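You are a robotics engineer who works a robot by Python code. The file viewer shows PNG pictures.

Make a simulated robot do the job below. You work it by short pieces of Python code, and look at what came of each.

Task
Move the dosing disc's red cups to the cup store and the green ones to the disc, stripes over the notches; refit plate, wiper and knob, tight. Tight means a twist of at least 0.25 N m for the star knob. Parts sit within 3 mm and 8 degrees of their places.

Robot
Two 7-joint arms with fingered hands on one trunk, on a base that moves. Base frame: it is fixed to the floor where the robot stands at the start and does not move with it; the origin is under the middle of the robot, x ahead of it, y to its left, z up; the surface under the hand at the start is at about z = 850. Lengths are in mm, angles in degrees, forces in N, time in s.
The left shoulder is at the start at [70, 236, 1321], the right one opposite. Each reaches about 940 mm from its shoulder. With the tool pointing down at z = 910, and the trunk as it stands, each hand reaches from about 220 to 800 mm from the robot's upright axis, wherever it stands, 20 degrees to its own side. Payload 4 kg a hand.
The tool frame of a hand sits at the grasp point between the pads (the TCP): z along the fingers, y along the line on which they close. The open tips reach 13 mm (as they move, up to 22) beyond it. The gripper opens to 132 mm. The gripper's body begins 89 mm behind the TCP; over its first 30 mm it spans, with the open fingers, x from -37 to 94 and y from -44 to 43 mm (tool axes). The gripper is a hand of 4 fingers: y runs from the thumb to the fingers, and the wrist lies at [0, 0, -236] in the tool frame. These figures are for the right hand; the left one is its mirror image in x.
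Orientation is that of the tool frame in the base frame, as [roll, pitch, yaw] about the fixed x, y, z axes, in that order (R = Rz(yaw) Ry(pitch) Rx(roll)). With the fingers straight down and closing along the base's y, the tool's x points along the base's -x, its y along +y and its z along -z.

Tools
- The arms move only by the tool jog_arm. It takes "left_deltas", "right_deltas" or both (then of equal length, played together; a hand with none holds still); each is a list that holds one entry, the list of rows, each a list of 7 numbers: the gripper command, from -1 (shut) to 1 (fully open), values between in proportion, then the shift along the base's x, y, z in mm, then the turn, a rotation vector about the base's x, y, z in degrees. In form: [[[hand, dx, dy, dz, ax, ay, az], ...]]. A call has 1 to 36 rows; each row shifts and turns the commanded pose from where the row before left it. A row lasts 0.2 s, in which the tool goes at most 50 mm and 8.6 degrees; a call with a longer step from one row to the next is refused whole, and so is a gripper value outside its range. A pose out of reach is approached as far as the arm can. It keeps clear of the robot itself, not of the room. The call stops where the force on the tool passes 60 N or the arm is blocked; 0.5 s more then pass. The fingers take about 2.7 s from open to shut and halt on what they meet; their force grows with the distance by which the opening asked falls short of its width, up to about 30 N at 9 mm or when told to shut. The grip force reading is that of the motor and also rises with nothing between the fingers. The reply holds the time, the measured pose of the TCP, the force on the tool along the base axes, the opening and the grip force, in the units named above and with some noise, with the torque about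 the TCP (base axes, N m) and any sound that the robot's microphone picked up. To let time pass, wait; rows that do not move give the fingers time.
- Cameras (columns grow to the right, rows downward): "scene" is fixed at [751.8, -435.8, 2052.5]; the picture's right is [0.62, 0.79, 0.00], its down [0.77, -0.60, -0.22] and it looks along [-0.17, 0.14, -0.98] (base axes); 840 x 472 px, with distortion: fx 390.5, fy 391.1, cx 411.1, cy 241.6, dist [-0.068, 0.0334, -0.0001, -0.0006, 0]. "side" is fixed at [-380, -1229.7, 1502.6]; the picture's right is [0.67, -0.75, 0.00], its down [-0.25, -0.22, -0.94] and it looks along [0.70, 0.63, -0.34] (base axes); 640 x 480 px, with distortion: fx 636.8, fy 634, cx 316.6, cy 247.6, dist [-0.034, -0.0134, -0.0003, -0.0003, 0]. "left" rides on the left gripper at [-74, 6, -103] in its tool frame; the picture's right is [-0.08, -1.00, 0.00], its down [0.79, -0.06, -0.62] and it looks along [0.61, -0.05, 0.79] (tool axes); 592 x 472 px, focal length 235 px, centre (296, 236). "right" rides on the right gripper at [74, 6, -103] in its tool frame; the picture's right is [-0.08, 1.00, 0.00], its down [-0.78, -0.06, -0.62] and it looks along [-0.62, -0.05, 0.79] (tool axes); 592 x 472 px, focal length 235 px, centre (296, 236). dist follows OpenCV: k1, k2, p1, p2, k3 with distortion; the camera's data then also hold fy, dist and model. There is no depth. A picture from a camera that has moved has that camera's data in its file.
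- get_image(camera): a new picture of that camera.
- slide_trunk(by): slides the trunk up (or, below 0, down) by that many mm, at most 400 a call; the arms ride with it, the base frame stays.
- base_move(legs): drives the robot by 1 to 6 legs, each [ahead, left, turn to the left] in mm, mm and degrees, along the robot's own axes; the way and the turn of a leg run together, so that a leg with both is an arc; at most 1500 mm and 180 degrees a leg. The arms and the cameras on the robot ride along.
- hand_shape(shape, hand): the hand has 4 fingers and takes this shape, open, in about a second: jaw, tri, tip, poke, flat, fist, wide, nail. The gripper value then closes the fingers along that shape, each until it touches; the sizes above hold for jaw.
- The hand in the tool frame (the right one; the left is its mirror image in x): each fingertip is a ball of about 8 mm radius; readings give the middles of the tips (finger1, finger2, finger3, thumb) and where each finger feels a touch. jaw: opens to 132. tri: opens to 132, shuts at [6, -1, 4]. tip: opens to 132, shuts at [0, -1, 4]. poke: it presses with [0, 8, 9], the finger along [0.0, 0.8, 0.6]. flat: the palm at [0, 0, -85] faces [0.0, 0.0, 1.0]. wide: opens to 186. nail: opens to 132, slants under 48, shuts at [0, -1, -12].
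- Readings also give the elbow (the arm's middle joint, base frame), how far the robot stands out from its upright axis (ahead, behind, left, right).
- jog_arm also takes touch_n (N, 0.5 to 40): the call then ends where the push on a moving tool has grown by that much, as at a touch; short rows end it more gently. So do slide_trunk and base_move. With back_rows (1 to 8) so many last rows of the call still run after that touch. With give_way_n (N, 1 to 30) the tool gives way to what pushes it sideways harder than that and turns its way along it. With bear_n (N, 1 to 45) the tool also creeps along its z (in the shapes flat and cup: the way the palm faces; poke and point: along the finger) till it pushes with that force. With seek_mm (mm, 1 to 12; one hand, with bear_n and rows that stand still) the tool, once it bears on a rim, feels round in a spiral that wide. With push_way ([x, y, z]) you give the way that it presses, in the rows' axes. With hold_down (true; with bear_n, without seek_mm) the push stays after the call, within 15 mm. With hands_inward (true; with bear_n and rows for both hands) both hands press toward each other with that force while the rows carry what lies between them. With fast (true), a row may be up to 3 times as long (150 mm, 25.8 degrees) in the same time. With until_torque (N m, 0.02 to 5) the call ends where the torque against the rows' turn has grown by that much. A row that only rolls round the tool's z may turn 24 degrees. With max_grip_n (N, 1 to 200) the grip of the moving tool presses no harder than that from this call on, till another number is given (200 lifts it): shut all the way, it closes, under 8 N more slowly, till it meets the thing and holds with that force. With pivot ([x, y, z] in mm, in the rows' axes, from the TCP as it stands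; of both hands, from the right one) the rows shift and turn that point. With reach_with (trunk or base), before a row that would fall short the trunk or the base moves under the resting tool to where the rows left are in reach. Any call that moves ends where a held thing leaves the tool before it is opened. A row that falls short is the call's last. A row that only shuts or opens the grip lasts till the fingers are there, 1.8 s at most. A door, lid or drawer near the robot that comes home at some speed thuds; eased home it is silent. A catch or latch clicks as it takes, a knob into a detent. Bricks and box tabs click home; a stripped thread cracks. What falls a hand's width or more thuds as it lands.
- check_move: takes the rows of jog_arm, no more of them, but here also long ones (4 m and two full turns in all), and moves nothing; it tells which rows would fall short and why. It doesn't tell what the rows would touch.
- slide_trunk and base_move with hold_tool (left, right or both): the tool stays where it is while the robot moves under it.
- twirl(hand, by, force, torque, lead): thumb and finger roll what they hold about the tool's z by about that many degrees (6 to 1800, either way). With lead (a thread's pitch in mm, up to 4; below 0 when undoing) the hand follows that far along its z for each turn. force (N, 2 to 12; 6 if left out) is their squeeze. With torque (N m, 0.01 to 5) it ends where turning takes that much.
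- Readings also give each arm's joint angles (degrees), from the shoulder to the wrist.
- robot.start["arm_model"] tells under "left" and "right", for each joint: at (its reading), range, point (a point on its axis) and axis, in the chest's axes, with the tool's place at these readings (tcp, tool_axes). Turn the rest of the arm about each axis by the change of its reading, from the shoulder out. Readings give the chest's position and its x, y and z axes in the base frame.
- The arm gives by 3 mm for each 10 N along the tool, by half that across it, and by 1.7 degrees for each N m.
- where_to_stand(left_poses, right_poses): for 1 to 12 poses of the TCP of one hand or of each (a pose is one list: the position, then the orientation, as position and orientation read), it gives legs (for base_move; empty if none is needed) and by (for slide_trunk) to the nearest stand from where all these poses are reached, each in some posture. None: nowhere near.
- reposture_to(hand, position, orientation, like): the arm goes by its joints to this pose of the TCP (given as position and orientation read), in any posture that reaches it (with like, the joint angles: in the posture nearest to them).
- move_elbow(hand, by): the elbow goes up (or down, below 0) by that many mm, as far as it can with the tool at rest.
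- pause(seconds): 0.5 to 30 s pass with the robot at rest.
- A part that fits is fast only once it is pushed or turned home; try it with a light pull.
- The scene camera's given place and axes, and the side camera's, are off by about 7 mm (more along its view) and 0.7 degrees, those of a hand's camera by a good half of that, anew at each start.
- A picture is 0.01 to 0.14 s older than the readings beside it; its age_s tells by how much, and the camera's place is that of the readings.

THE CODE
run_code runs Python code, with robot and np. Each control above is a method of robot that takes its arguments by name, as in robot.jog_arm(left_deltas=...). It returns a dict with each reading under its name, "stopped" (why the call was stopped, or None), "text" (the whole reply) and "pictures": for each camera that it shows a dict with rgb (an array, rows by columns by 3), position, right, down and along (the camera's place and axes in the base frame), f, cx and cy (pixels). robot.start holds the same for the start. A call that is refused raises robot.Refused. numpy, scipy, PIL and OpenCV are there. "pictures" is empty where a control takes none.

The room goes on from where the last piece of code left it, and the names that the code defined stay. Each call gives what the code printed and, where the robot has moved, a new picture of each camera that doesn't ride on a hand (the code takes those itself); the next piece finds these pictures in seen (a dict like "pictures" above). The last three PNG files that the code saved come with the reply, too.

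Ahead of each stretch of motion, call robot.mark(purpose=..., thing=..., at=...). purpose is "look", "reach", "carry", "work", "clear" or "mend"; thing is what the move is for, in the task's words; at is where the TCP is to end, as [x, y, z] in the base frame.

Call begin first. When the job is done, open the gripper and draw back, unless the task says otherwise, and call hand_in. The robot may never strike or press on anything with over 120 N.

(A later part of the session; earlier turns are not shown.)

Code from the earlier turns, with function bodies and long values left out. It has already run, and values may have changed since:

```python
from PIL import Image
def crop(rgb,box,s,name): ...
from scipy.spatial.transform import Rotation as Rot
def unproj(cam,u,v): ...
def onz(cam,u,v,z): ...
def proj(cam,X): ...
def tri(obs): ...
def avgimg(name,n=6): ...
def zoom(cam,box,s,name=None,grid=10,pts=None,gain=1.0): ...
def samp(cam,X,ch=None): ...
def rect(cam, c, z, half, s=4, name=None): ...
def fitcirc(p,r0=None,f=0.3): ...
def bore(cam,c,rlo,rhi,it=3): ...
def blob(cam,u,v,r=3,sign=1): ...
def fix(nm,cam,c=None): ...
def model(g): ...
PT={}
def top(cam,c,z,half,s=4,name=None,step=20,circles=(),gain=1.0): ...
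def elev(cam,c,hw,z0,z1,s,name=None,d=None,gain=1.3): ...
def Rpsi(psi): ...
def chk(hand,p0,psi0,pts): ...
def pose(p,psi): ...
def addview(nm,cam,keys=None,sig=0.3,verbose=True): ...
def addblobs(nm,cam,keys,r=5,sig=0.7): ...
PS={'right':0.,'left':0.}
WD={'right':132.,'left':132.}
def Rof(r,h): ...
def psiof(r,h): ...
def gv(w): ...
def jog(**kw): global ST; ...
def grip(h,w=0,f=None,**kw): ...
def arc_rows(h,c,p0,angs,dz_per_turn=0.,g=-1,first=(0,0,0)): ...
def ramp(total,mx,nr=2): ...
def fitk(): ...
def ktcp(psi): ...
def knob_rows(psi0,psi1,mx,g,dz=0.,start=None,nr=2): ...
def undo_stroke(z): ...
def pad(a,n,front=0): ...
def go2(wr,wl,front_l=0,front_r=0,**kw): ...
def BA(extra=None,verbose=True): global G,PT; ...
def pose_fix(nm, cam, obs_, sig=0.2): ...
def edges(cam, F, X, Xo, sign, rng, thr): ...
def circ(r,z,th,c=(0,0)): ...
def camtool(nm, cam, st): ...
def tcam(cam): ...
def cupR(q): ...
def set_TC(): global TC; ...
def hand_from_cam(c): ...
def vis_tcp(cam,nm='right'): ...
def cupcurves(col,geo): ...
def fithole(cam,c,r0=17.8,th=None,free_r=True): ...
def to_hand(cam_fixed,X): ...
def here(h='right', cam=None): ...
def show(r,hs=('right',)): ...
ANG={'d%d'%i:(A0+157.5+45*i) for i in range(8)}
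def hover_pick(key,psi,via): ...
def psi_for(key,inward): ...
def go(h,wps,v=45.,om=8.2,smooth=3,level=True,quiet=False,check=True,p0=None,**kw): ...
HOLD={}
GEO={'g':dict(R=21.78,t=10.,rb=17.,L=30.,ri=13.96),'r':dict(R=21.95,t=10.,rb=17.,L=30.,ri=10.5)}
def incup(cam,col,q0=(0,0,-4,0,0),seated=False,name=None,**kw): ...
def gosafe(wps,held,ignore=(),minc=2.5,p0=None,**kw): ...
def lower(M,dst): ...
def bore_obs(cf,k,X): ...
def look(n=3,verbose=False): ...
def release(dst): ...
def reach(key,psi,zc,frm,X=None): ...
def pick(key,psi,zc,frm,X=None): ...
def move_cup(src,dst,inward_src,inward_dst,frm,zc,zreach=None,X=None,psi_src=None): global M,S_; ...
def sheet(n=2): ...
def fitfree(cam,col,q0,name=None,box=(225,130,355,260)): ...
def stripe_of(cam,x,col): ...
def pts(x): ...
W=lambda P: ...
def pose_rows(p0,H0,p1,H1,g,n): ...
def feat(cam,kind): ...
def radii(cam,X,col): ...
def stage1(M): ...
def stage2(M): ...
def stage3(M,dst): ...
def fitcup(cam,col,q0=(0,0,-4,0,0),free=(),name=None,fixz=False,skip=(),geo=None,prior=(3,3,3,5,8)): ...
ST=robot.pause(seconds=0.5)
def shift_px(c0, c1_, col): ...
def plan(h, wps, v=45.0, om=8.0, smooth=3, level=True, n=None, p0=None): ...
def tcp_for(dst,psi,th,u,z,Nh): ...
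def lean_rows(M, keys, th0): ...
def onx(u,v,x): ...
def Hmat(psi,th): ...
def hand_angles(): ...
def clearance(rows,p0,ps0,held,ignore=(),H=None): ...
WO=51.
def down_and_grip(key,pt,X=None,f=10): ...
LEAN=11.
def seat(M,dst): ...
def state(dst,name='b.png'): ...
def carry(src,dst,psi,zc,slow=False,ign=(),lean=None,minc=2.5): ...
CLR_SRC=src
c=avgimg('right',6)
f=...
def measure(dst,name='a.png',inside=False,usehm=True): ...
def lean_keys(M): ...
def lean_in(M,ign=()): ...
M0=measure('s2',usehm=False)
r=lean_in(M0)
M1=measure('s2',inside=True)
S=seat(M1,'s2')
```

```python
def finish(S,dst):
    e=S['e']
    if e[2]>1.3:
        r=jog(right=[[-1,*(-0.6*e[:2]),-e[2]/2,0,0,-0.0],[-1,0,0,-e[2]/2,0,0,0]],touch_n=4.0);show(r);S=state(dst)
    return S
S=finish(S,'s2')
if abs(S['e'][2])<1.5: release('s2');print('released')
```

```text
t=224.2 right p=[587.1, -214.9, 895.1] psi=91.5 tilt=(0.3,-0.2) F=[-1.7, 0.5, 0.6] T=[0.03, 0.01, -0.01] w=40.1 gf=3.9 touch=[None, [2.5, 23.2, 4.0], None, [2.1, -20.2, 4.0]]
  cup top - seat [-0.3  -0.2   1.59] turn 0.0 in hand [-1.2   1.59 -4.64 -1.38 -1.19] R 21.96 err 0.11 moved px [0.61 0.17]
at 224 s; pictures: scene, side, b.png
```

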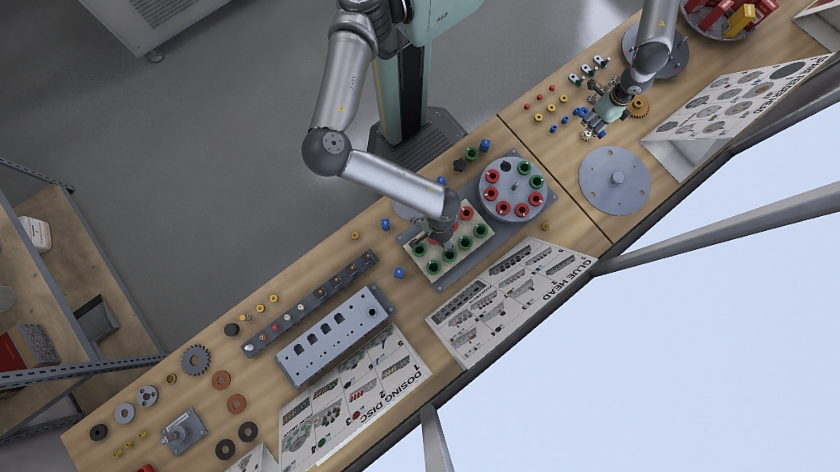

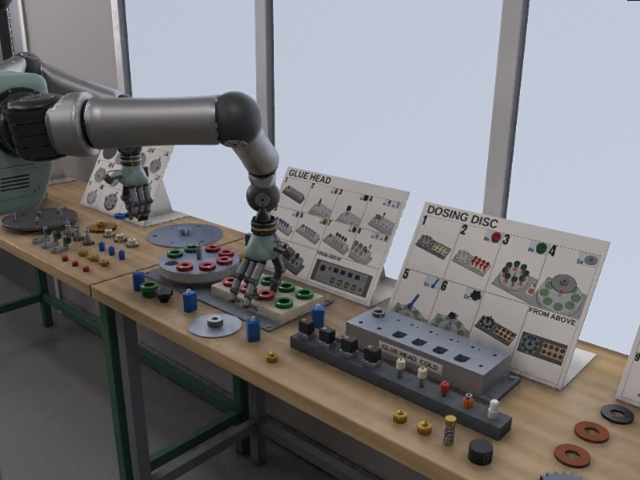

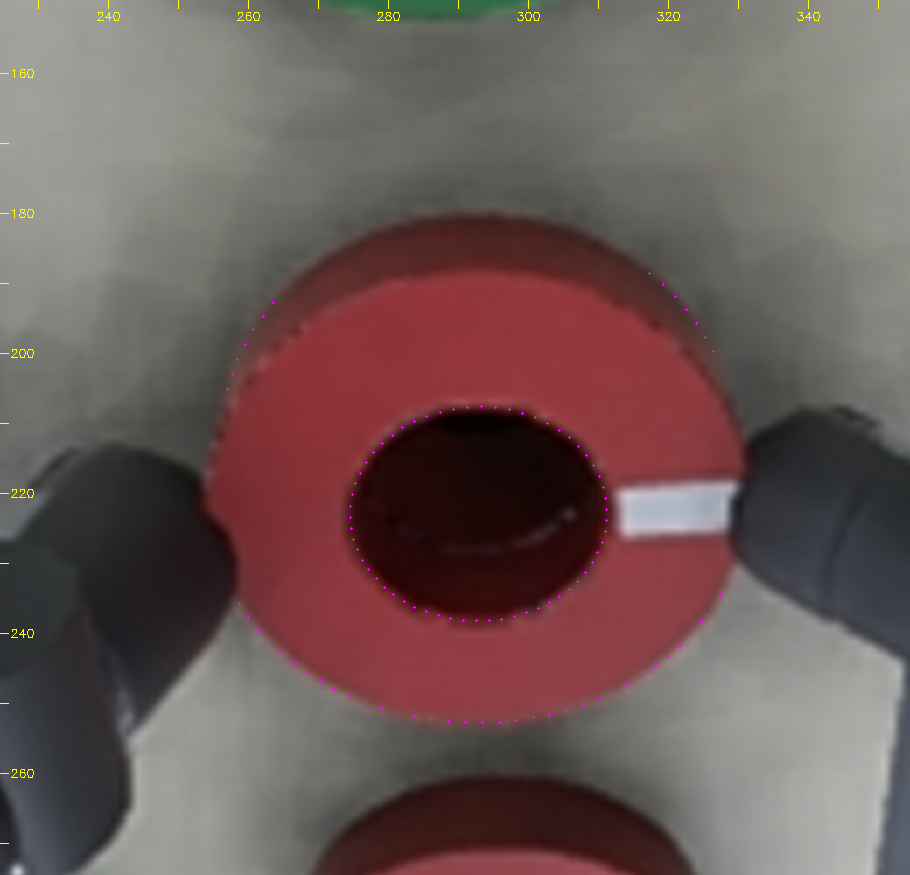

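```python
def down_and_grip(key,pt,X=None,f=10):
    X=PT[key] if X is None else X;ps=psiof(ST,'right');ey=np.array([-np.sin(np.radians(ps)),np.cos(np.radians(ps))])
    T=np.r_[X[:2]+0.4*ey,X[2]+3.3]
    d=0.75*(T[:2]-pt[:2]);dz=T[2]-pt[2]
    n=int(np.ceil((-dz-3)/5.))
    rows=[[gv(WO),*(d/2 if i<2 else (0,0)),(dz+3)/n,0,0,0] for i in range(n)]+[[gv(WO),0,0,-3,0,0,0]]
    r=jog(right=rows,touch_n=6.0)
    c,c1,p1,nobs=look();e=p1-T;Fz=r['right_force'][2];print('  at grip: off by',e.round(2),nobs,'F',r['right_force'],(r['stopped'] or '')[:18],r['right_touch'])
    assert e[2]<2.6 and np.linalg.norm(e[:2])<3.2,'not down'
    ex=hand_from_cam(c1)[1][:,0];lat=e[:2]@ex[:2];rows=[]
    touching=any(t is not None for t in r['right_touch'])
    dzz=0.
    if not touching and e[2]>0.9: dzz=-(e[2]-0.4)
    if Fz>3.5 and not r['stopped']: dzz=0.3*(Fz-2)
    if abs(lat)>1.3 or dzz: rows=[[gv(WO),*(-0.6*e[:2]),dzz,0,0,0]]
    r=jog(right=rows+[[-1,0,0,0,0,0,0]],max_grip_n=f);show(r);WD['right']=0
    if r['right_grip_force']<3:
        r=jog(right=[[-1,0,0,1.0,0,0,0],[-1,0,0,0,0,0,0]]);show(r)
    assert 36<r['right_width']<44 and r['right_grip_force']>3,'odd grip'
    c,c1,p1,nobs=look(4);HOLD['z']=X[2]-p1[2];HOLD.pop('hm',None);HOLD['cam0']=c
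    f=incup(c,HOLD['col'],q0=(0,0,HOLD['z'],0,0),seated=True,free=('R',),fixz=True,prior=(3,3,1,1,1));HOLD['q']=f['q'];HOLD['stripe']=f['stripe']
    tc=r['right_touch'];HOLD['slow']=any(t is not None and t[2]>10 for t in tc)
    print('  in hand',f['q'].round(2),round(f['stripe'],1),'slow',HOLD['slow'])
    return c
release('s2')
pick('s3',90,None,'s2')
Image.fromarray(HOLD['cam0']['rgb']).save('b.png')
```

```text
rows 7 clearance (3.1, 's6', 0, 'hand', 3)
t=227.6 right p=[587.9, -279.5, 913.6] psi=90.3 tilt=(-0.5,0.1) F=[0.2, 0.0, -0.2] T=[0.03, 0.02, -0.02] w=51.7 gf=0.0 touch=None
  hover: off by [ 1.26 -1.29 -0.01] 2
  at grip: off by [0.67 0.46 0.56] 0 F [-0.3, -0.2, 1.5] stopped in row 5 ( [None, None, None, [-1.2, -38.8, 14.5]]
t=230.9 right p=[586.3, -277.0, 893.4] psi=90.3 tilt=(-0.4,-0.0) F=[0.0, 0.0, 2.1] T=[0.0, -0.02, 0.01] w=39.1 gf=4.2 touch=[None, [0.7, 22.3, 6.1], None, [0.8, -25.1, 5.6]]
   >>  ['right_mean force: [0.23, 0.03, 2.01]']
  in hand [-0.89  0.28 -4.18 -0.92 -0.24] 87.8 slow False
at 231 s; pictures: scene, side, b.png
```

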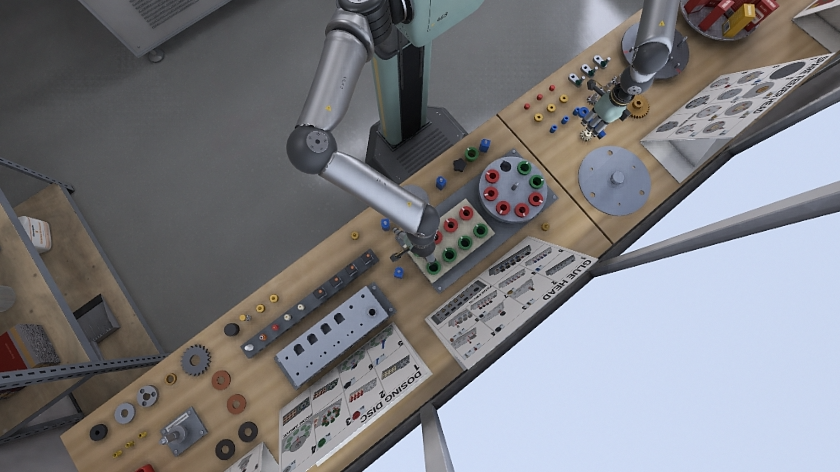

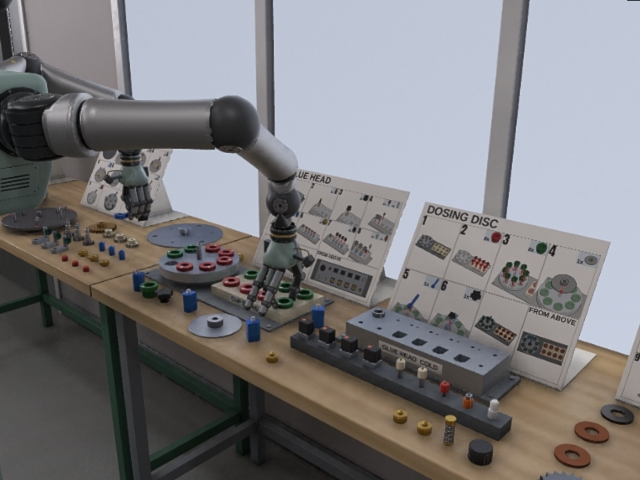

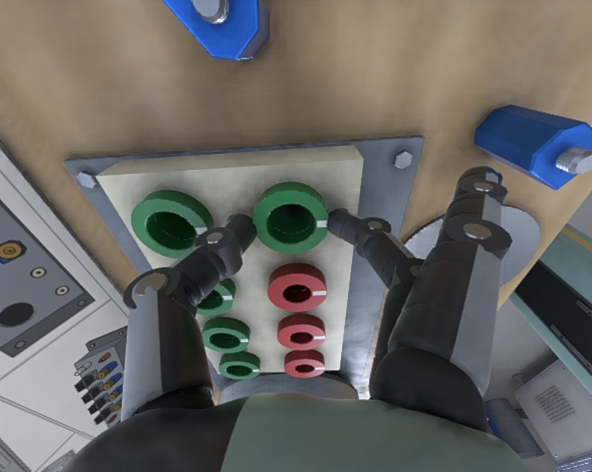

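```python
def sim_clear(dst,psi,lean,q=(-0.9,0.3,-4.2)):
    X=PT[dst];Nh=np.array(q)+[0,17,-30];Rz=Rot.from_euler('z',psi,degrees=True);o=[]
    for v,z,th in [(15.8,5.5,lean),(16.1,-.6,lean),(17.1,-2.1,lean),(17.45,-3.4,lean-1),(17.45,-4.5,7.5),(17.35,-5.3,5),(17,-20,0)]:
        H=Hmat(psi,th);P=np.r_[X[:2],X[2]-10]+Rz.apply([0,v,z])-H.apply(Nh)
        o.append(clearance(np.array([[-1,0,0,0,0,0,0.]]),P,0,True,ignore=(dst,),H=H))
    return o
print(sim_clear('d0',69,11))
print(PT['b1'])
c=robot.get_image(camera='side')['pictures']['side'];zoom(c,(115,245,200,320),10,'a.png')
```

```text
[(8.4, 'b1', 0, 'hand', 7), (2.3, 'b1', 0, 'hand', 7), (0.7, 'b1', 0, 'hand', 7), (0.5, 'b1', 0, 'hand', 7), (2.4, 'b1', 0, 'hand', 7), (4.5, 'b1', 0, 'hand', 7), (-1.7, 'b1', 0, 'hand', 7)]
[447.00728384 106.97689704 902.01785784]
at 231 s; pictures: a.png
```

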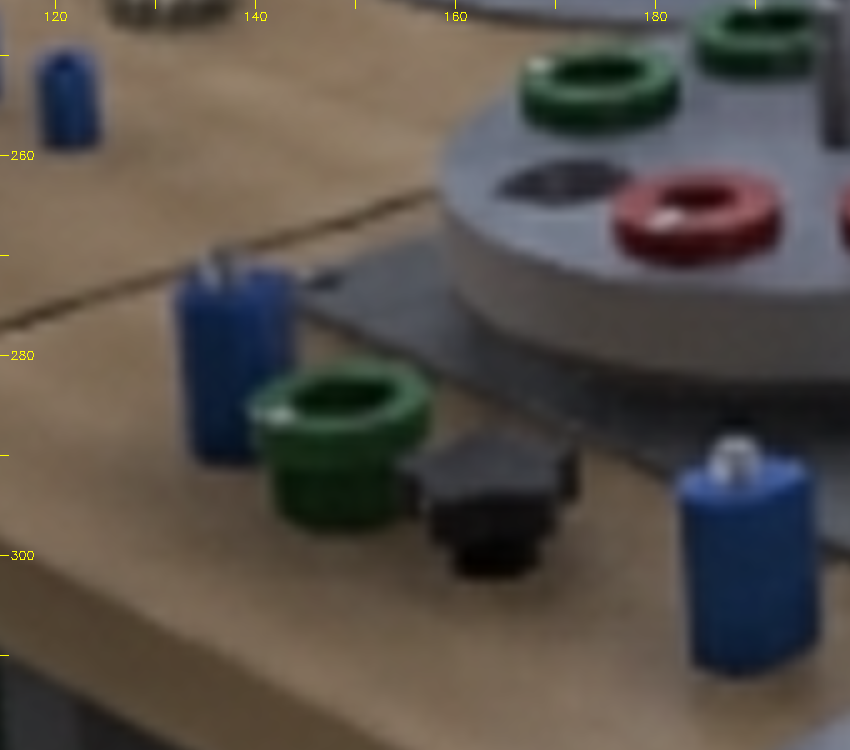

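```python
CLR_SRC=CLR_SRC.replace("[(k,*PT[k][:2],17,904) for k in('b1','b2','b3','b4') if k not in ignore]","[(k,*PT[k][:2],r_,z_) for k in('b1','b2','b3','b4') for r_,z_ in((18,897),(7,904)) if k not in ignore]")
exec(CLR_SRC)
print(sim_clear('d0',69,11))
r=carry('s3','d0',psi_for('d0',False),985)
M0=measure('d0')
Image.fromarray(M0['cam']['rgb']).save('b.png')
```

```text
[(12.5, 'b1', 0, 'hand', 7), (6.7, 'b1', 0, 'hand', 8), (5.2, 'b1', 0, 'hand', 8), (5.3, 'b1', 0, 'hand', 8), (7.6, 'b1', 0, 'hand', 8), (10.0, 'b1', 0, 'hand', 7), (2.9, 'b1', 0, 'hand', 7)]
  rows 17 clearance (5.5, 'b3', 0, 'hand', 9)
t=235.4 right p=[544.5, 105.7, 937.7] psi=68.9 tilt=(10.4,-4.0) F=[0.1, 0.6, -0.3] T=[0.02, -0.01, 0.01] w=38.6 gf=5.0 touch=[None, [0.9, 21.7, 4.9], None, [2.3, -21.8, 4.2]]
  t 235.4 in hand [-1.09  0.16 -4.18 -0.72 -0.38] R 21.68 moved px [-0.6  -0.36]; low edge (u,v,z) [-1.29 16.41  4.65] (hole-model [-0.29 -0.39]) turn 0.8 lm 5 F [0.1, 0.6, -0.3] w 38.6 gf 5.0
at 235 s; pictures: scene, side, a.png, b.png
```

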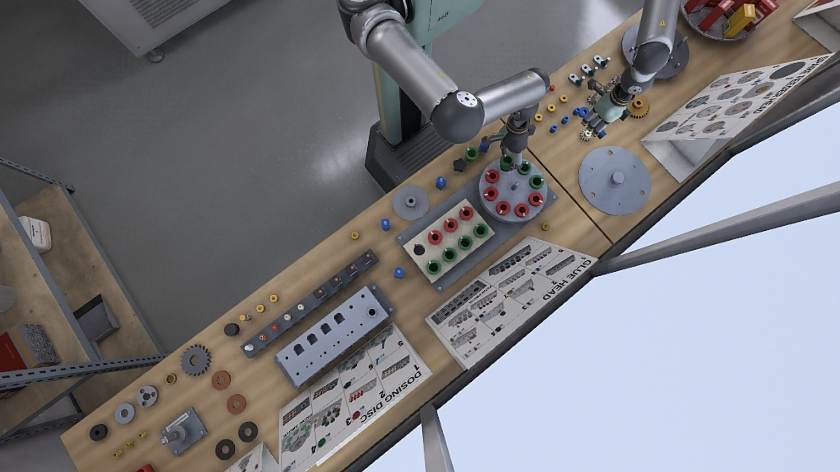

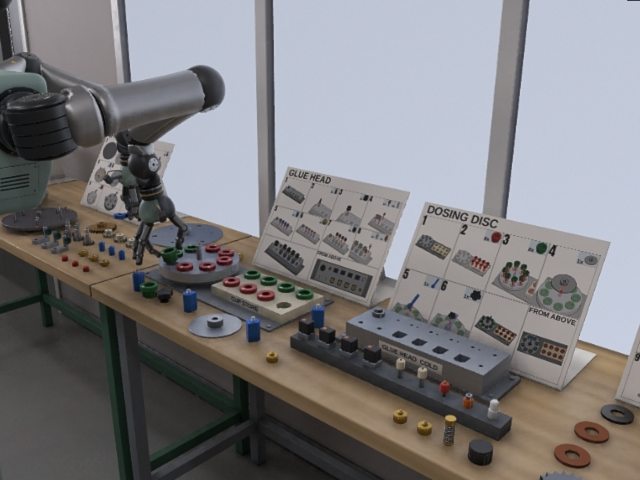

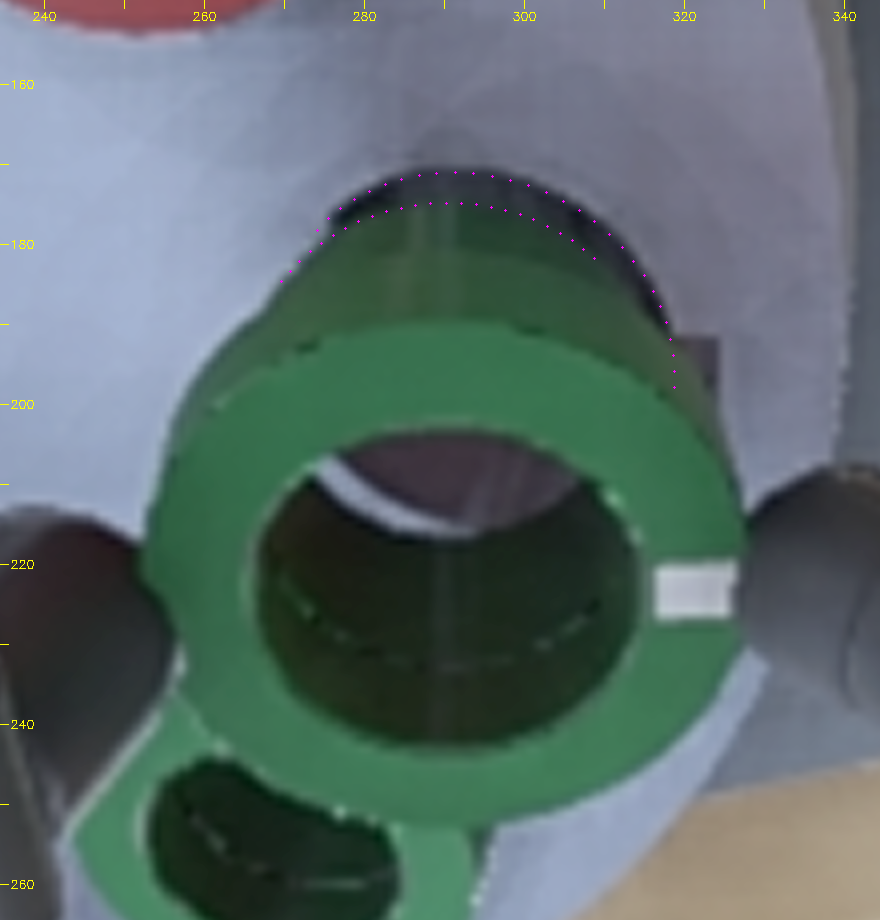

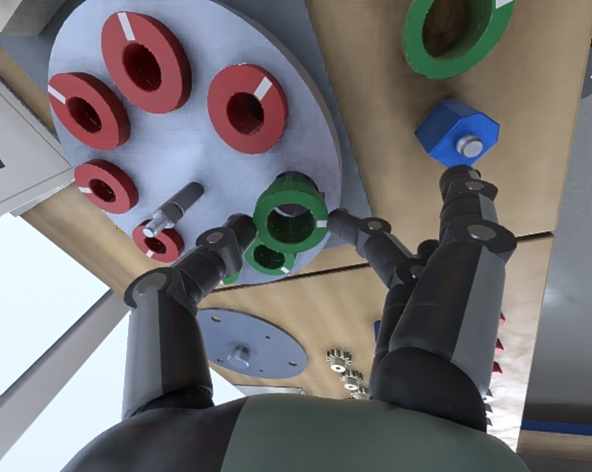

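```python
def seat(M,dst):
    ps,th0,H0=hand_angles();p=M['pt'];Pend=PT[dst]+np.r_[HOLD.get('hm',np.zeros(2)),-0.3]-Hmat(ps,0).apply(M['f']['q'][:3]);dd=Pend-p
    rv=np.degrees((Hmat(ps+M['da']*0.7,0)*Hmat(ps,th0).inv()).as_rotvec())
    rows=[[-1,*(dd[:2]/2),-2,*(rv/2)]]*2;rest=-dd[2]-4-2.8;n=int(np.ceil(rest/4))
    rows+=[[-1,0,0,-rest/n,0,0,0]]*n+[[-1,0,0,-1.6,0,0,0]]*2
    r=jog(right=rows,touch_n=3.0);show(r);return state(dst)
def insert(dst,M0):
    r=lean_in(M0)
    M1=measure(dst,inside=True);q0,q1=M0['f']['q'],M1['f']['q']
    assert M1['uvz'][2]<-3.3 and np.linalg.norm(M1['sh'])<1.3 and abs(q1[4])<5.5 and abs(q1[3]-q0[3])<2.5,'look first'
    S=seat(M1,dst)
    if S['e'][2]>2.0: S=finish(S,dst)
    assert abs(S['e'][2])<2.0 and abs(S['da'])<5,'not seated'
    release(dst);return S
S=insert('d0',M0)
```

```text
t 237.0 in hand [-1.01  0.06 -4.18 -0.61 -0.6 ] R 21.68 moved px [-0.14  0.01]; low edge (u,v,z) [ 0.14 17.01 -4.18] (hole-model [nan nan]) turn -0.5 lm 5 F [0.6, 0.0, 0.1] w 38.6 gf 4.3
t=239.1 right p=[550.1, 105.0, 910.7] psi=69.5 tilt=(-0.1,0.0) F=[-1.4, -0.3, 0.1] T=[0.01, 0.04, 0.02] w=38.9 gf=6.2 touch=[None, [1.1, 21.7, 3.8], None, [1.3, -22.0, 4.6]]
   >> stopped in row 7 (right hand): the force on the tool changed by as much as was asked; the commanded pose now l []
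  cup top - seat [ 0.17 -0.47  0.36] turn 0.6 in hand [-1.07  0.17 -4.18 -1.22  0.1 ] R 21.83 err 0.12 moved px [-0.07  0.2 ]
at 241 s; pictures: scene, side, a.png, b.png
```

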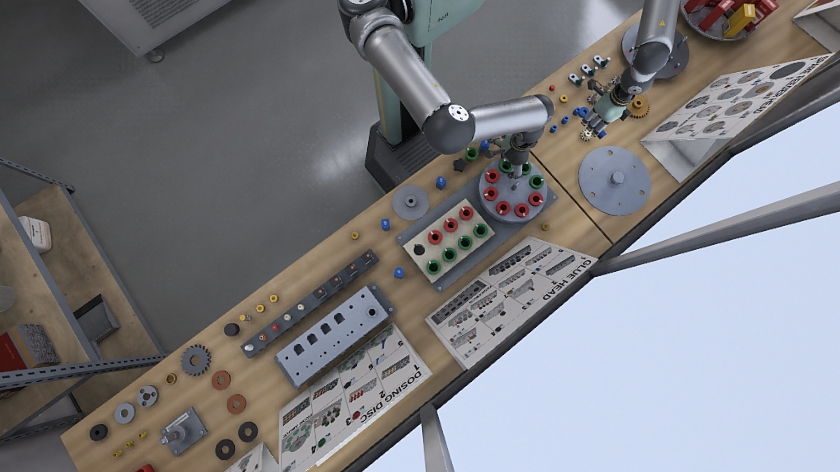

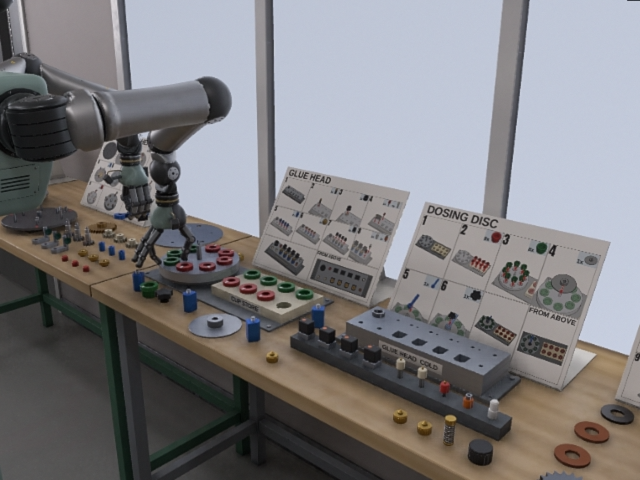

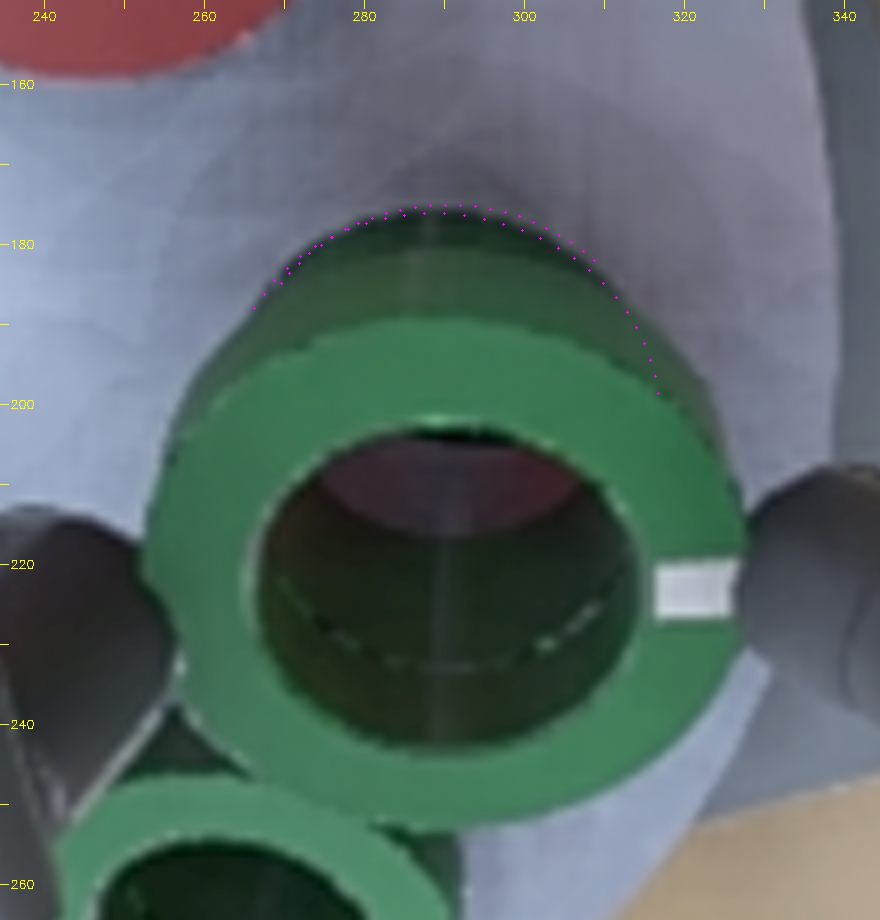

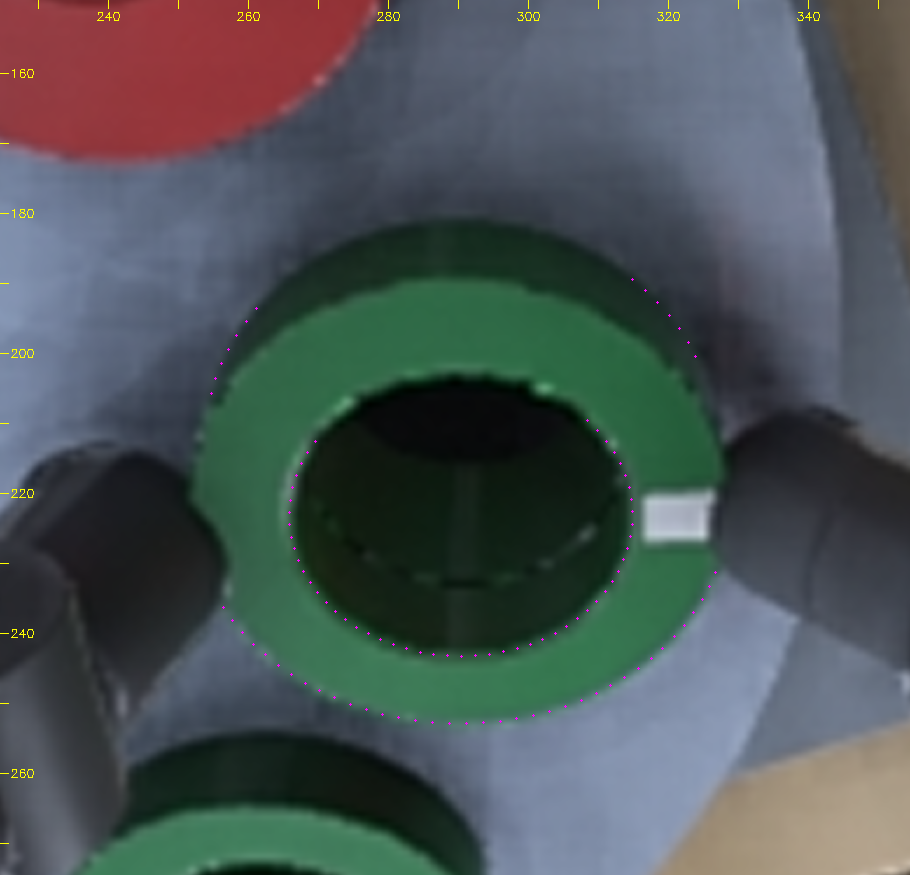

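```python
pick('d1',psi_for('d1',False),None,'d0')
r=carry('d1','s3',90,985,slow=HOLD['slow'])
M0=measure('s3')
Image.fromarray(M0['cam']['rgb']).save('b.png')
```

```text
rows 9 clearance (3.7, 'b1', 0, 'hand', 7)
t=243.3 right p=[548.6, 44.6, 929.3] psi=111.8 tilt=(-0.1,-0.2) F=[-0.4, 0.4, -0.1] T=[-0.03, -0.01, 0.0] w=50.8 gf=0.0 touch=None
    d0 sits at [ 0.23 -0.14]
  hover: off by [-0.95 -1.71  0.12] 4
  at grip: off by [0.28 1.72 1.15] 3 F [0.3, 0.4, 1.7]  [None, None, None, [-0.9, -38.5, 13.8]]
t=245.8 right p=[548.8, 45.6, 909.9] psi=111.8 tilt=(-0.1,-0.0) F=[0.7, 1.0, 2.9] T=[0.03, -0.09, 0.03] w=40.7 gf=9.7 touch=[None, [1.1, 22.7, 5.9], None, [0.3, -26.0, 7.6]]
  in hand [ 0.05 -0.1  -4.76 -1.49 -1.01] 88.4 slow False
  rows 16 clearance (4.9, 'disc', 0, 'hand', 0)
t=249.9 right p=[581.9, -279.5, 921.8] psi=91.3 tilt=(10.7,0.0) F=[0.8, 0.6, -0.6] T=[0.03, 0.01, 0.0] w=39.9 gf=10.8 touch=[None, [0.7, 21.8, 5.2], None, [2.5, -21.3, 3.7]]
  refit z [-1.14  0.31 -3.66 -0.67 -0.06]
  t 249.9 in hand [-1.14  0.31 -3.66 -0.64 -0.06] R 21.87 moved px [ 0.84 -0.79]; low edge (u,v,z) [-1.7  15.32  5.72] (hole-model [-0.12 -0.35]) turn -0.8 lm 1 F [0.8, 0.6, -0.6] w 39.9 gf 10.8
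at 250 s; pictures: scene, side, a.png, b.png
```

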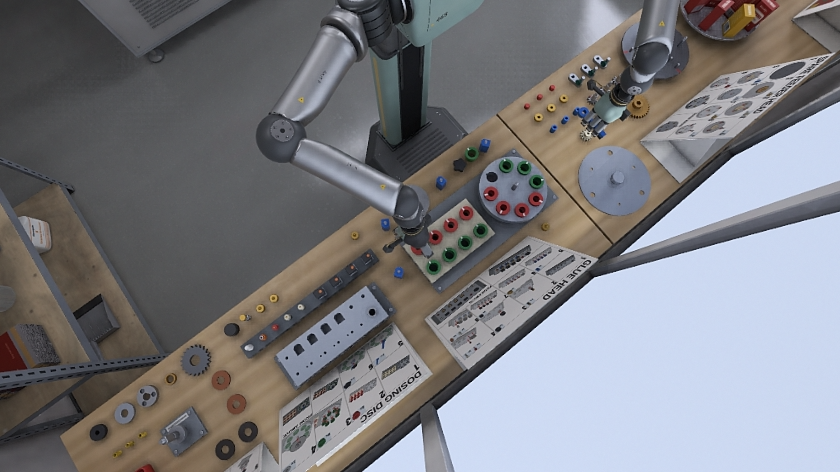

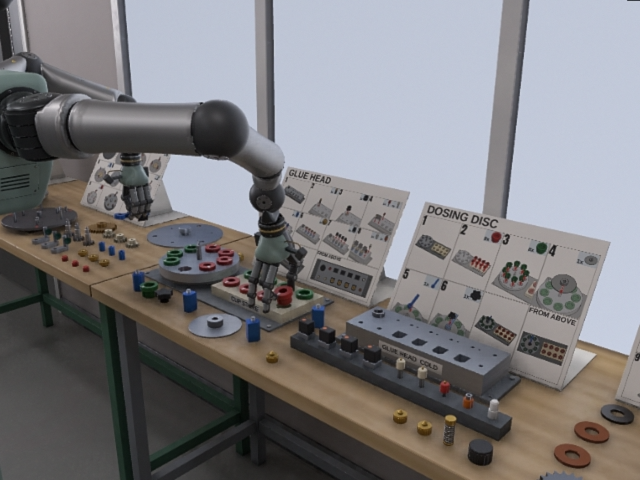

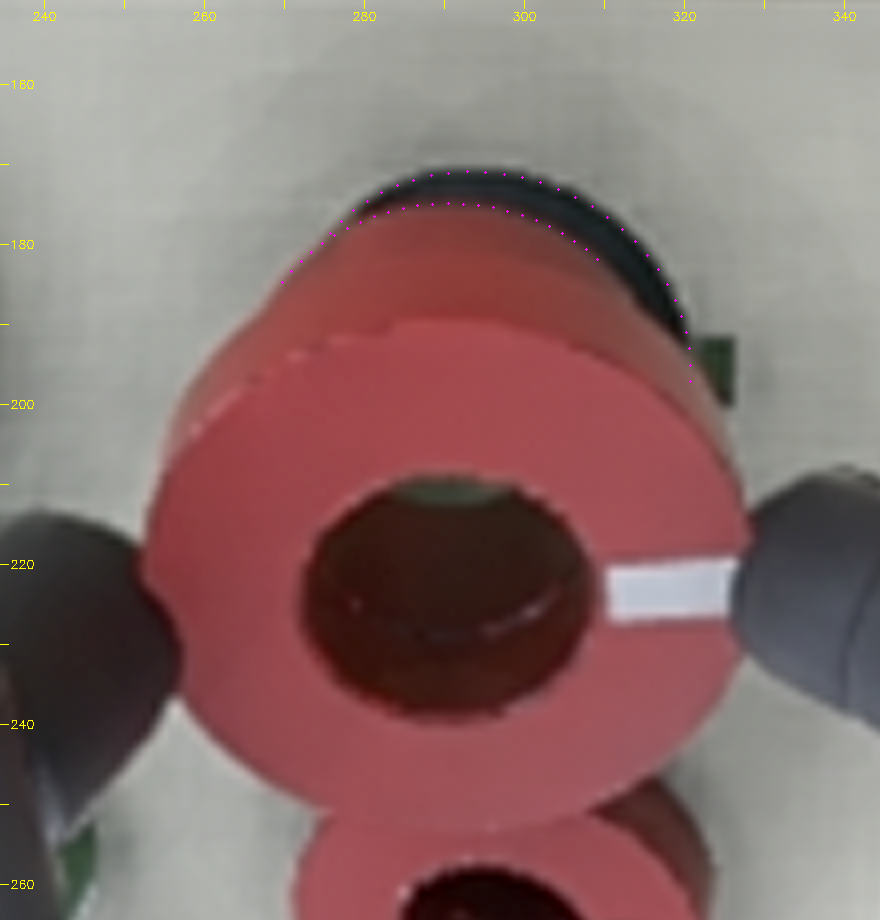

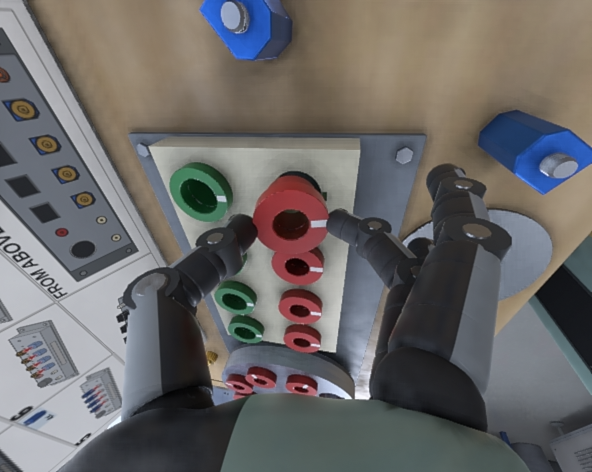

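```python
S=insert('s3',M0)
```

```text
t 251.6 in hand [-1.23  0.32 -3.66 -1.2  -0.5 ] R 21.86 moved px [-0.04 -0.1 ]; low edge (u,v,z) [ 0.37 16.22 -5.36] (hole-model [nan nan]) turn 0.4 lm 1 F [-0.6, -0.3, -0.8] w 39.9 gf 10.5
t=253.7 right p=[587.2, -276.7, 894.7] psi=90.5 tilt=(0.3,0.1) F=[-0.4, 0.4, -0.2] T=[-0.01, 0.03, -0.04] w=40.0 gf=9.7 touch=[None, [2.5, 22.8, 4.7], None, [2.1, -21.6, 3.9]]
   >> stopped in row 7 (right hand): the force on the tool changed by as much as was asked; the commanded pose now l []
  cup top - seat [-1.39  0.25 -0.08] turn 0.3 in hand [-1.3   0.42 -3.66 -1.02 -0.87] R 21.79 err 0.13 moved px [ 0.02 -0.14]
at 255 s; pictures: scene, side, a.png, b.png
```

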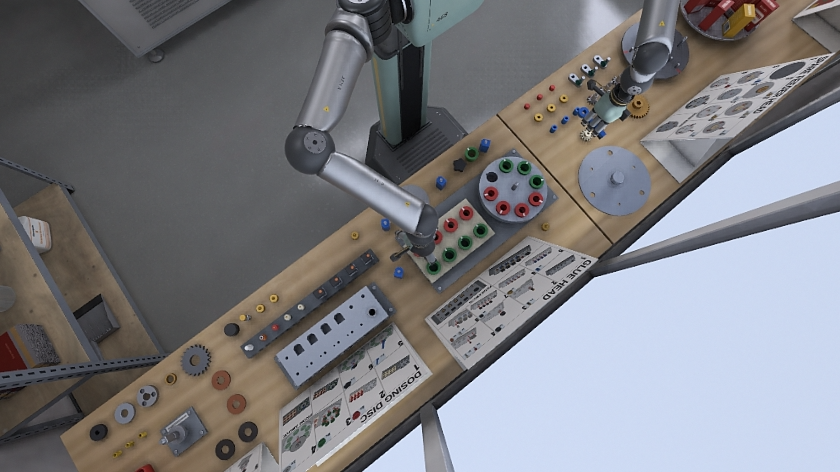

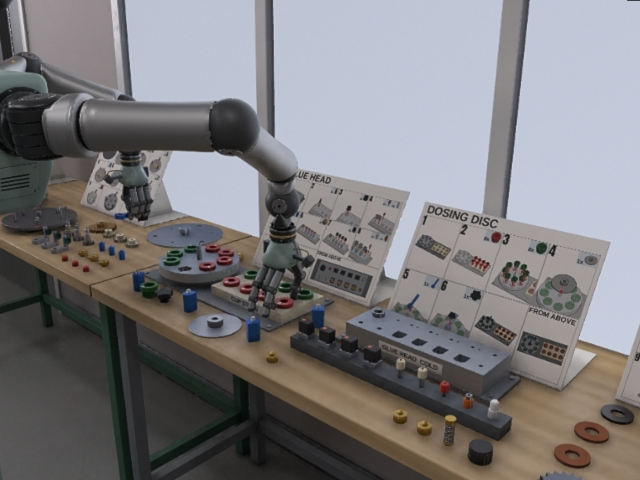

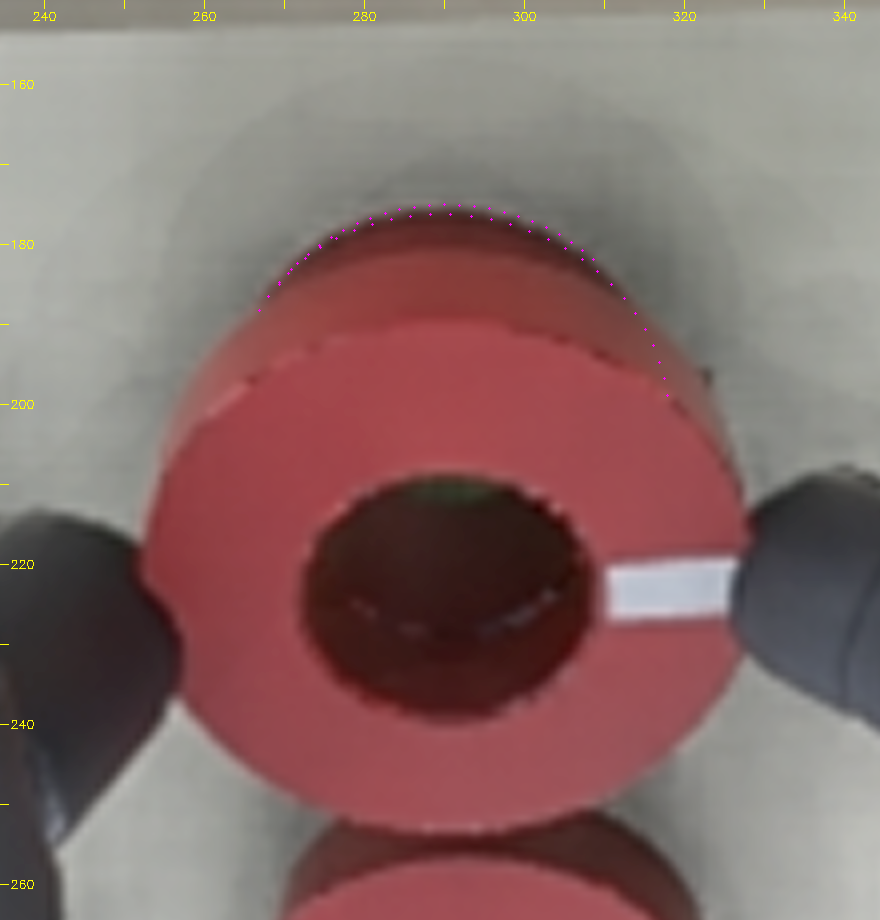

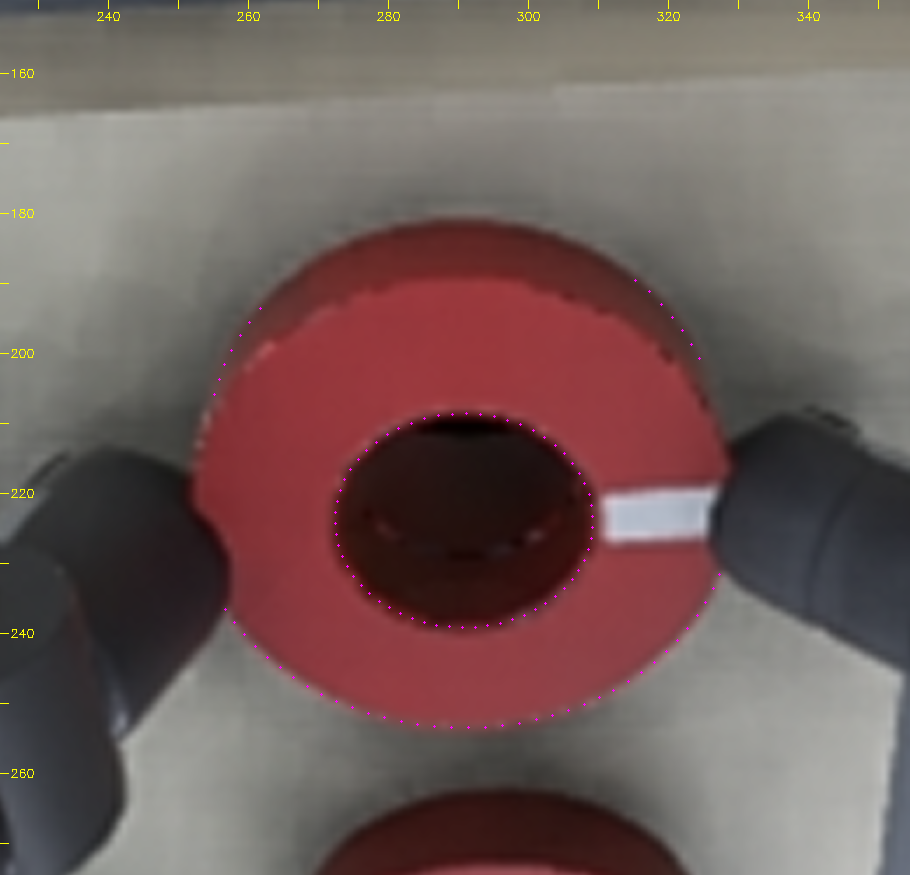

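```python
def sim_clear(dst,psi,lean,q=(-0.9,0.3,-4.2)):
    sg=np.sign(lean);lean=abs(lean)
    X=PT[dst];Nh=np.array(q)+[0,17*sg,-30];Rz=Rot.from_euler('z',psi,degrees=True);o=[]
    for v,z,th in [(15.8,5.5,lean),(16.1,-.6,lean),(17.1,-2.1,lean),(17.45,-3.4,lean-1),(17.45,-4.5,7.5),(17.35,-5.3,5),(17,-20,0)]:
        H=Hmat(psi,th*sg);P=np.r_[X[:2],X[2]-10]+Rz.apply([0,v*sg,z])-H.apply(Nh)
        o.append(clearance(np.array([[-1,0,0,0,0,0,0.]]),P,0,True,ignore=(dst,),H=H))
    return [(a[0],a[1],a[-1]) for a in o]
for L in (11,-11):
    print(L,'d1',sim_clear('d1',psi_for('d1',True),L))
    print(L,'s7',sim_clear('s7',-90,L))
    print(L,'s4',sim_clear('s4',-90,L))
print([psi_for(k,True) for k in ('d1','d2','d3','d4','d5')],PS,ST['right_joint angles'])
```

```text
11 d1 [(6.9, 'stud', 2), (1.6, 'stud', 2), (-0.2, 'stud', 2), (-0.0, 'stud', 2), (2.7, 'stud', 2), (5.8, 'stud', 2), (4.3, 'disc', 0)]
11 s7 [(19.9, 'card', 9), (16.5, 'card', 9), (14.9, 'card', 9), (15.2, 'card', 9), (17.9, 'card', 9), (19.4, 's3', 3), (8.2, 's3', 3)]
11 s4 [(18.6, 'card', 9), (15.2, 'card', 9), (13.6, 'card', 9), (13.9, 'card', 9), (16.6, 'card', 9), (18.3, 's5', 'cup'), (8.2, 's0', 3)]
-11 d1 [(10.6, 'stud', 7), (9.6, 'spindle', 7), (9.4, 'spindle', 7), (8.8, 'spindle', 7), (8.4, 'spindle', 7), (8.2, 'spindle', 7), (4.3, 'disc', 0)]
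-11 s7 [(17.5, 's3', 3), (12.2, 's3', 3), (10.4, 's3', 3), (9.7, 's3', 3), (10.3, 's3', 3), (11.2, 's3', 3), (8.2, 's3', 3)]
-11 s4 [(17.5, 's0', 3), (12.2, 's0', 3), (10.4, 's0', 3), (9.7, 's0', 3), (10.3, 's0', 3), (11.2, 's0', 3), (8.2, 's0', 3)]
[np.float64(-67.93687613100451), np.float64(-22.93687613100451), np.float64(22.06312386899549), np.float64(67.06312386899549), np.float64(112.06312386899549)] {'right': np.float64(90.49930185731141), 'left': np.float64(180.4010471794748)} [97.1, 59.5, -122.0, 93.2, -63.5, 2.0, -57.3]
at 255 s; pictures: none, as the robot has not moved
```

```python
def carry(src,dst,psi,zc,slow=False,ign=(),sg=1,minc=2.5):
    lean=LEAN*sg;HOLD['sg']=sg
    p=here();X=PT[dst];col=HOLD['col'];ps0=psiof(ST,'right');HOLD['dst']=dst
    robot.mark(purpose='carry',thing=('green' if col=='g' else 'red')+' cup',at=[X[0],X[1],X[2]+4])
    want=(ANG[dst]-HOLD['stripe']-psi+180)%360-180;assert abs(want)<8,want
    psi+=want;HOLD['psi']=psi
    Tt=np.r_[X[:2],X[2]-10+5.5]+Rot.from_euler('z',psi,degrees=True).apply([0,15.8*sg,0])-Hmat(psi,lean).apply(HOLD['q'][:3]+[0,17*sg,-30]);T=Tt[:2]
    u=(T-p[:2])/np.linalg.norm(T-p[:2])
    wps=[((p[0],p[1],p[2]+1.6),ps0,0,0.8)] if slow else []
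    wps+=[((p[0],p[1],p[2]+8),ps0,0,8),((p[0],p[1],p[2]+36),ps0,0,16),((*(p[:2]+8*u),max(zc-14,p[2]+38)),ps0,0,28),((*(p[:2]+30*u),zc),ps0+min(0.12,6/max(1,abs(psi-ps0)))*(psi-ps0),0),
         ((*(T-22*u),zc),psi-min(0.08,4/max(1,abs(psi-ps0)))*(psi-ps0),0,None,lean*0.5),((*T,max(zc-18,Tt[2]+17)),psi,0,35,lean),((*T,Tt[2]+16),psi,0,30,lean),(Tt,psi,0,13,lean)]
    return gosafe(wps,True,ignore=(src,dst)+tuple(ign),p0=p,minc=minc)
def measure(dst,name='a.png',inside=False,usehm=True):
    c,c1,pt,nobs=look(4);col=HOLD['col'];q0=np.array(HOLD['q'],float);q0[2]=HOLD['z'];sg=HOLD['sg']
    sh=shift_px(HOLD['cam0'],c,col)
    f=fitcup(c,col,q0=q0,geo=GEO[col],free=('R',),prior=(2,2,1,2,2),fixz=True,skip=(3,) if inside else ())
    if not inside and (np.linalg.norm(sh)>1.0 or abs(f['free']['R']-GEO[col]['R'])>0.17):
        f2=fitcup(c,col,q0=q0,geo=GEO[col],prior=(3,3,1.5,3,3));print('  refit z',f2['q'].round(2))
        HOLD['z']=f2['q'][2];q0=f2['q'];f=fitcup(c,col,q0=q0,geo=GEO[col],free=('R',),prior=(2,2,1,2,2),fixz=True)
    if not inside: HOLD['cam0']=c;HOLD['q']=f['q']
    p,H=hand_from_cam(c1);Nh=f['bottom']+cupR(f['q']).apply([0,17*sg,0]);N=p+H@Nh;B=p+H@f['bottom'];zs=PT[dst][2]-10.0
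    az=np.degrees(np.arctan2(*(c1['position']-PT[dst])[1::-1]))
    xv=H[:,0];psi=np.degrees(np.arctan2(xv[1],xv[0]));da=(ANG[dst]-(psi+f['stripe'])+180)%360-180
    u0=Rot.from_euler('z',-psi,degrees=True).apply(N-np.r_[PT[dst][:2],zs]);hm=np.array([np.nan,np.nan])
    if not inside and u0[0]+0.55*(u0[2]+3.2)+0.75>2.0:   # the hole's near rim shows beside the cup
        h,n,e=fithole(c1,np.r_[PT[dst][:2],zs],r0=17.75,th=az+sg*8+np.arange(-50,51,2.),free_r=False);hm=h[:2]-PT[dst][:2]
        if usehm and np.linalg.norm(hm)<1.0: HOLD['hm']=0.7*hm
    uvz=Rot.from_euler('z',-psi,degrees=True).apply(N-np.r_[PT[dst][:2]+HOLD.get('hm',0),zs])
    print(f"  t {ST['t']} in hand {f['q'].round(2)} R {f['free']['R']} moved px {sh.round(2)}; low edge (u,v,z) {uvz.round(2)} (hole-model {hm.round(2)}) turn {da:.1f} lm {nobs} F {ST['right_force']} w {ST['right_width']} gf {ST['right_grip_force']}")
    if name:
        Rb=Rot.from_matrix(H)*cupR(f['q'])
        pts=np.r_[proj(c1,circ(17.75,zs,az+np.arange(-70,71,5.),PT[dst][:2])[0]),proj(c1,B+Rb.apply(circ(17.0,0,np.arange(132,229,4.))[0]))]
        zoom(c,(235,150,345,265),8,name,pts=pts,gain=1.2)
    return dict(uvz=uvz,da=da,f=f,pt=pt,cam=c,hm=hm,Nh=Nh,H=H,sh=sh)
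def lean_keys(M):
    sg=HOLD['sg'];u=np.clip(0.25*M['uvz'][0],-.15,.15);dv=np.clip(0.25*(M['uvz'][1]*sg-15.8),-.15,.15);tx=M['f']['q'][3]
    z0=M['uvz'][2]
    K=[(u,15.9+dv,min(z0,2.4),LEAN),(u,16.1+dv,-0.6,LEAN),(u,17.1+dv,-2.1,LEAN),(u,17.45+dv,-3.4,10),(u,17.45+dv,-4.5,7.5),(u,17.35+dv,-5.3,5+tx*0.7*sg)]
    return [(a,b*sg,c,d*sg) for a,b,c,d in K]
p=here();X=PT['s7'];ps0=psiof(ST,'right')
for wps in ([((p[0],p[1],p[2]+18),ps0,WO,12),((*X[:2],X[2]+24),-90,WO,25)],[((p[0],p[1],p[2]+18),ps0,WO,12),((p[0]+10,p[1],922),ps0-25,WO),((*X[:2],X[2]+24),-90,WO,25)]):
    rows=plan('right',wps,p0=p);print(len(rows),clearance(rows,p,ps0,False,('s3',)),robot.check_move(right_deltas=[rows.tolist()])['text'])
```

```text
27 (3.6, 'b3', 0, 'hand', 9) every row is in reach
right fingertips at the last pose, as now bent (base frame): [[736.0, -256.0, 911.0], [691.0, -280.0, 909.0], [737.0, -302.0, 912.0], [623.0, -280.0, 911.0]]
27 (3.6, 'b3', 0, 'hand', 9) every row is in reach
right fingertips at the last pose, as now bent (base frame): [[737.0, -256.0, 911.0], [691.0, -279.0, 909.0], [737.0, -302.0, 912.0], [623.0, -280.0, 910.0]]
at 255 s; pictures: scene, side
```

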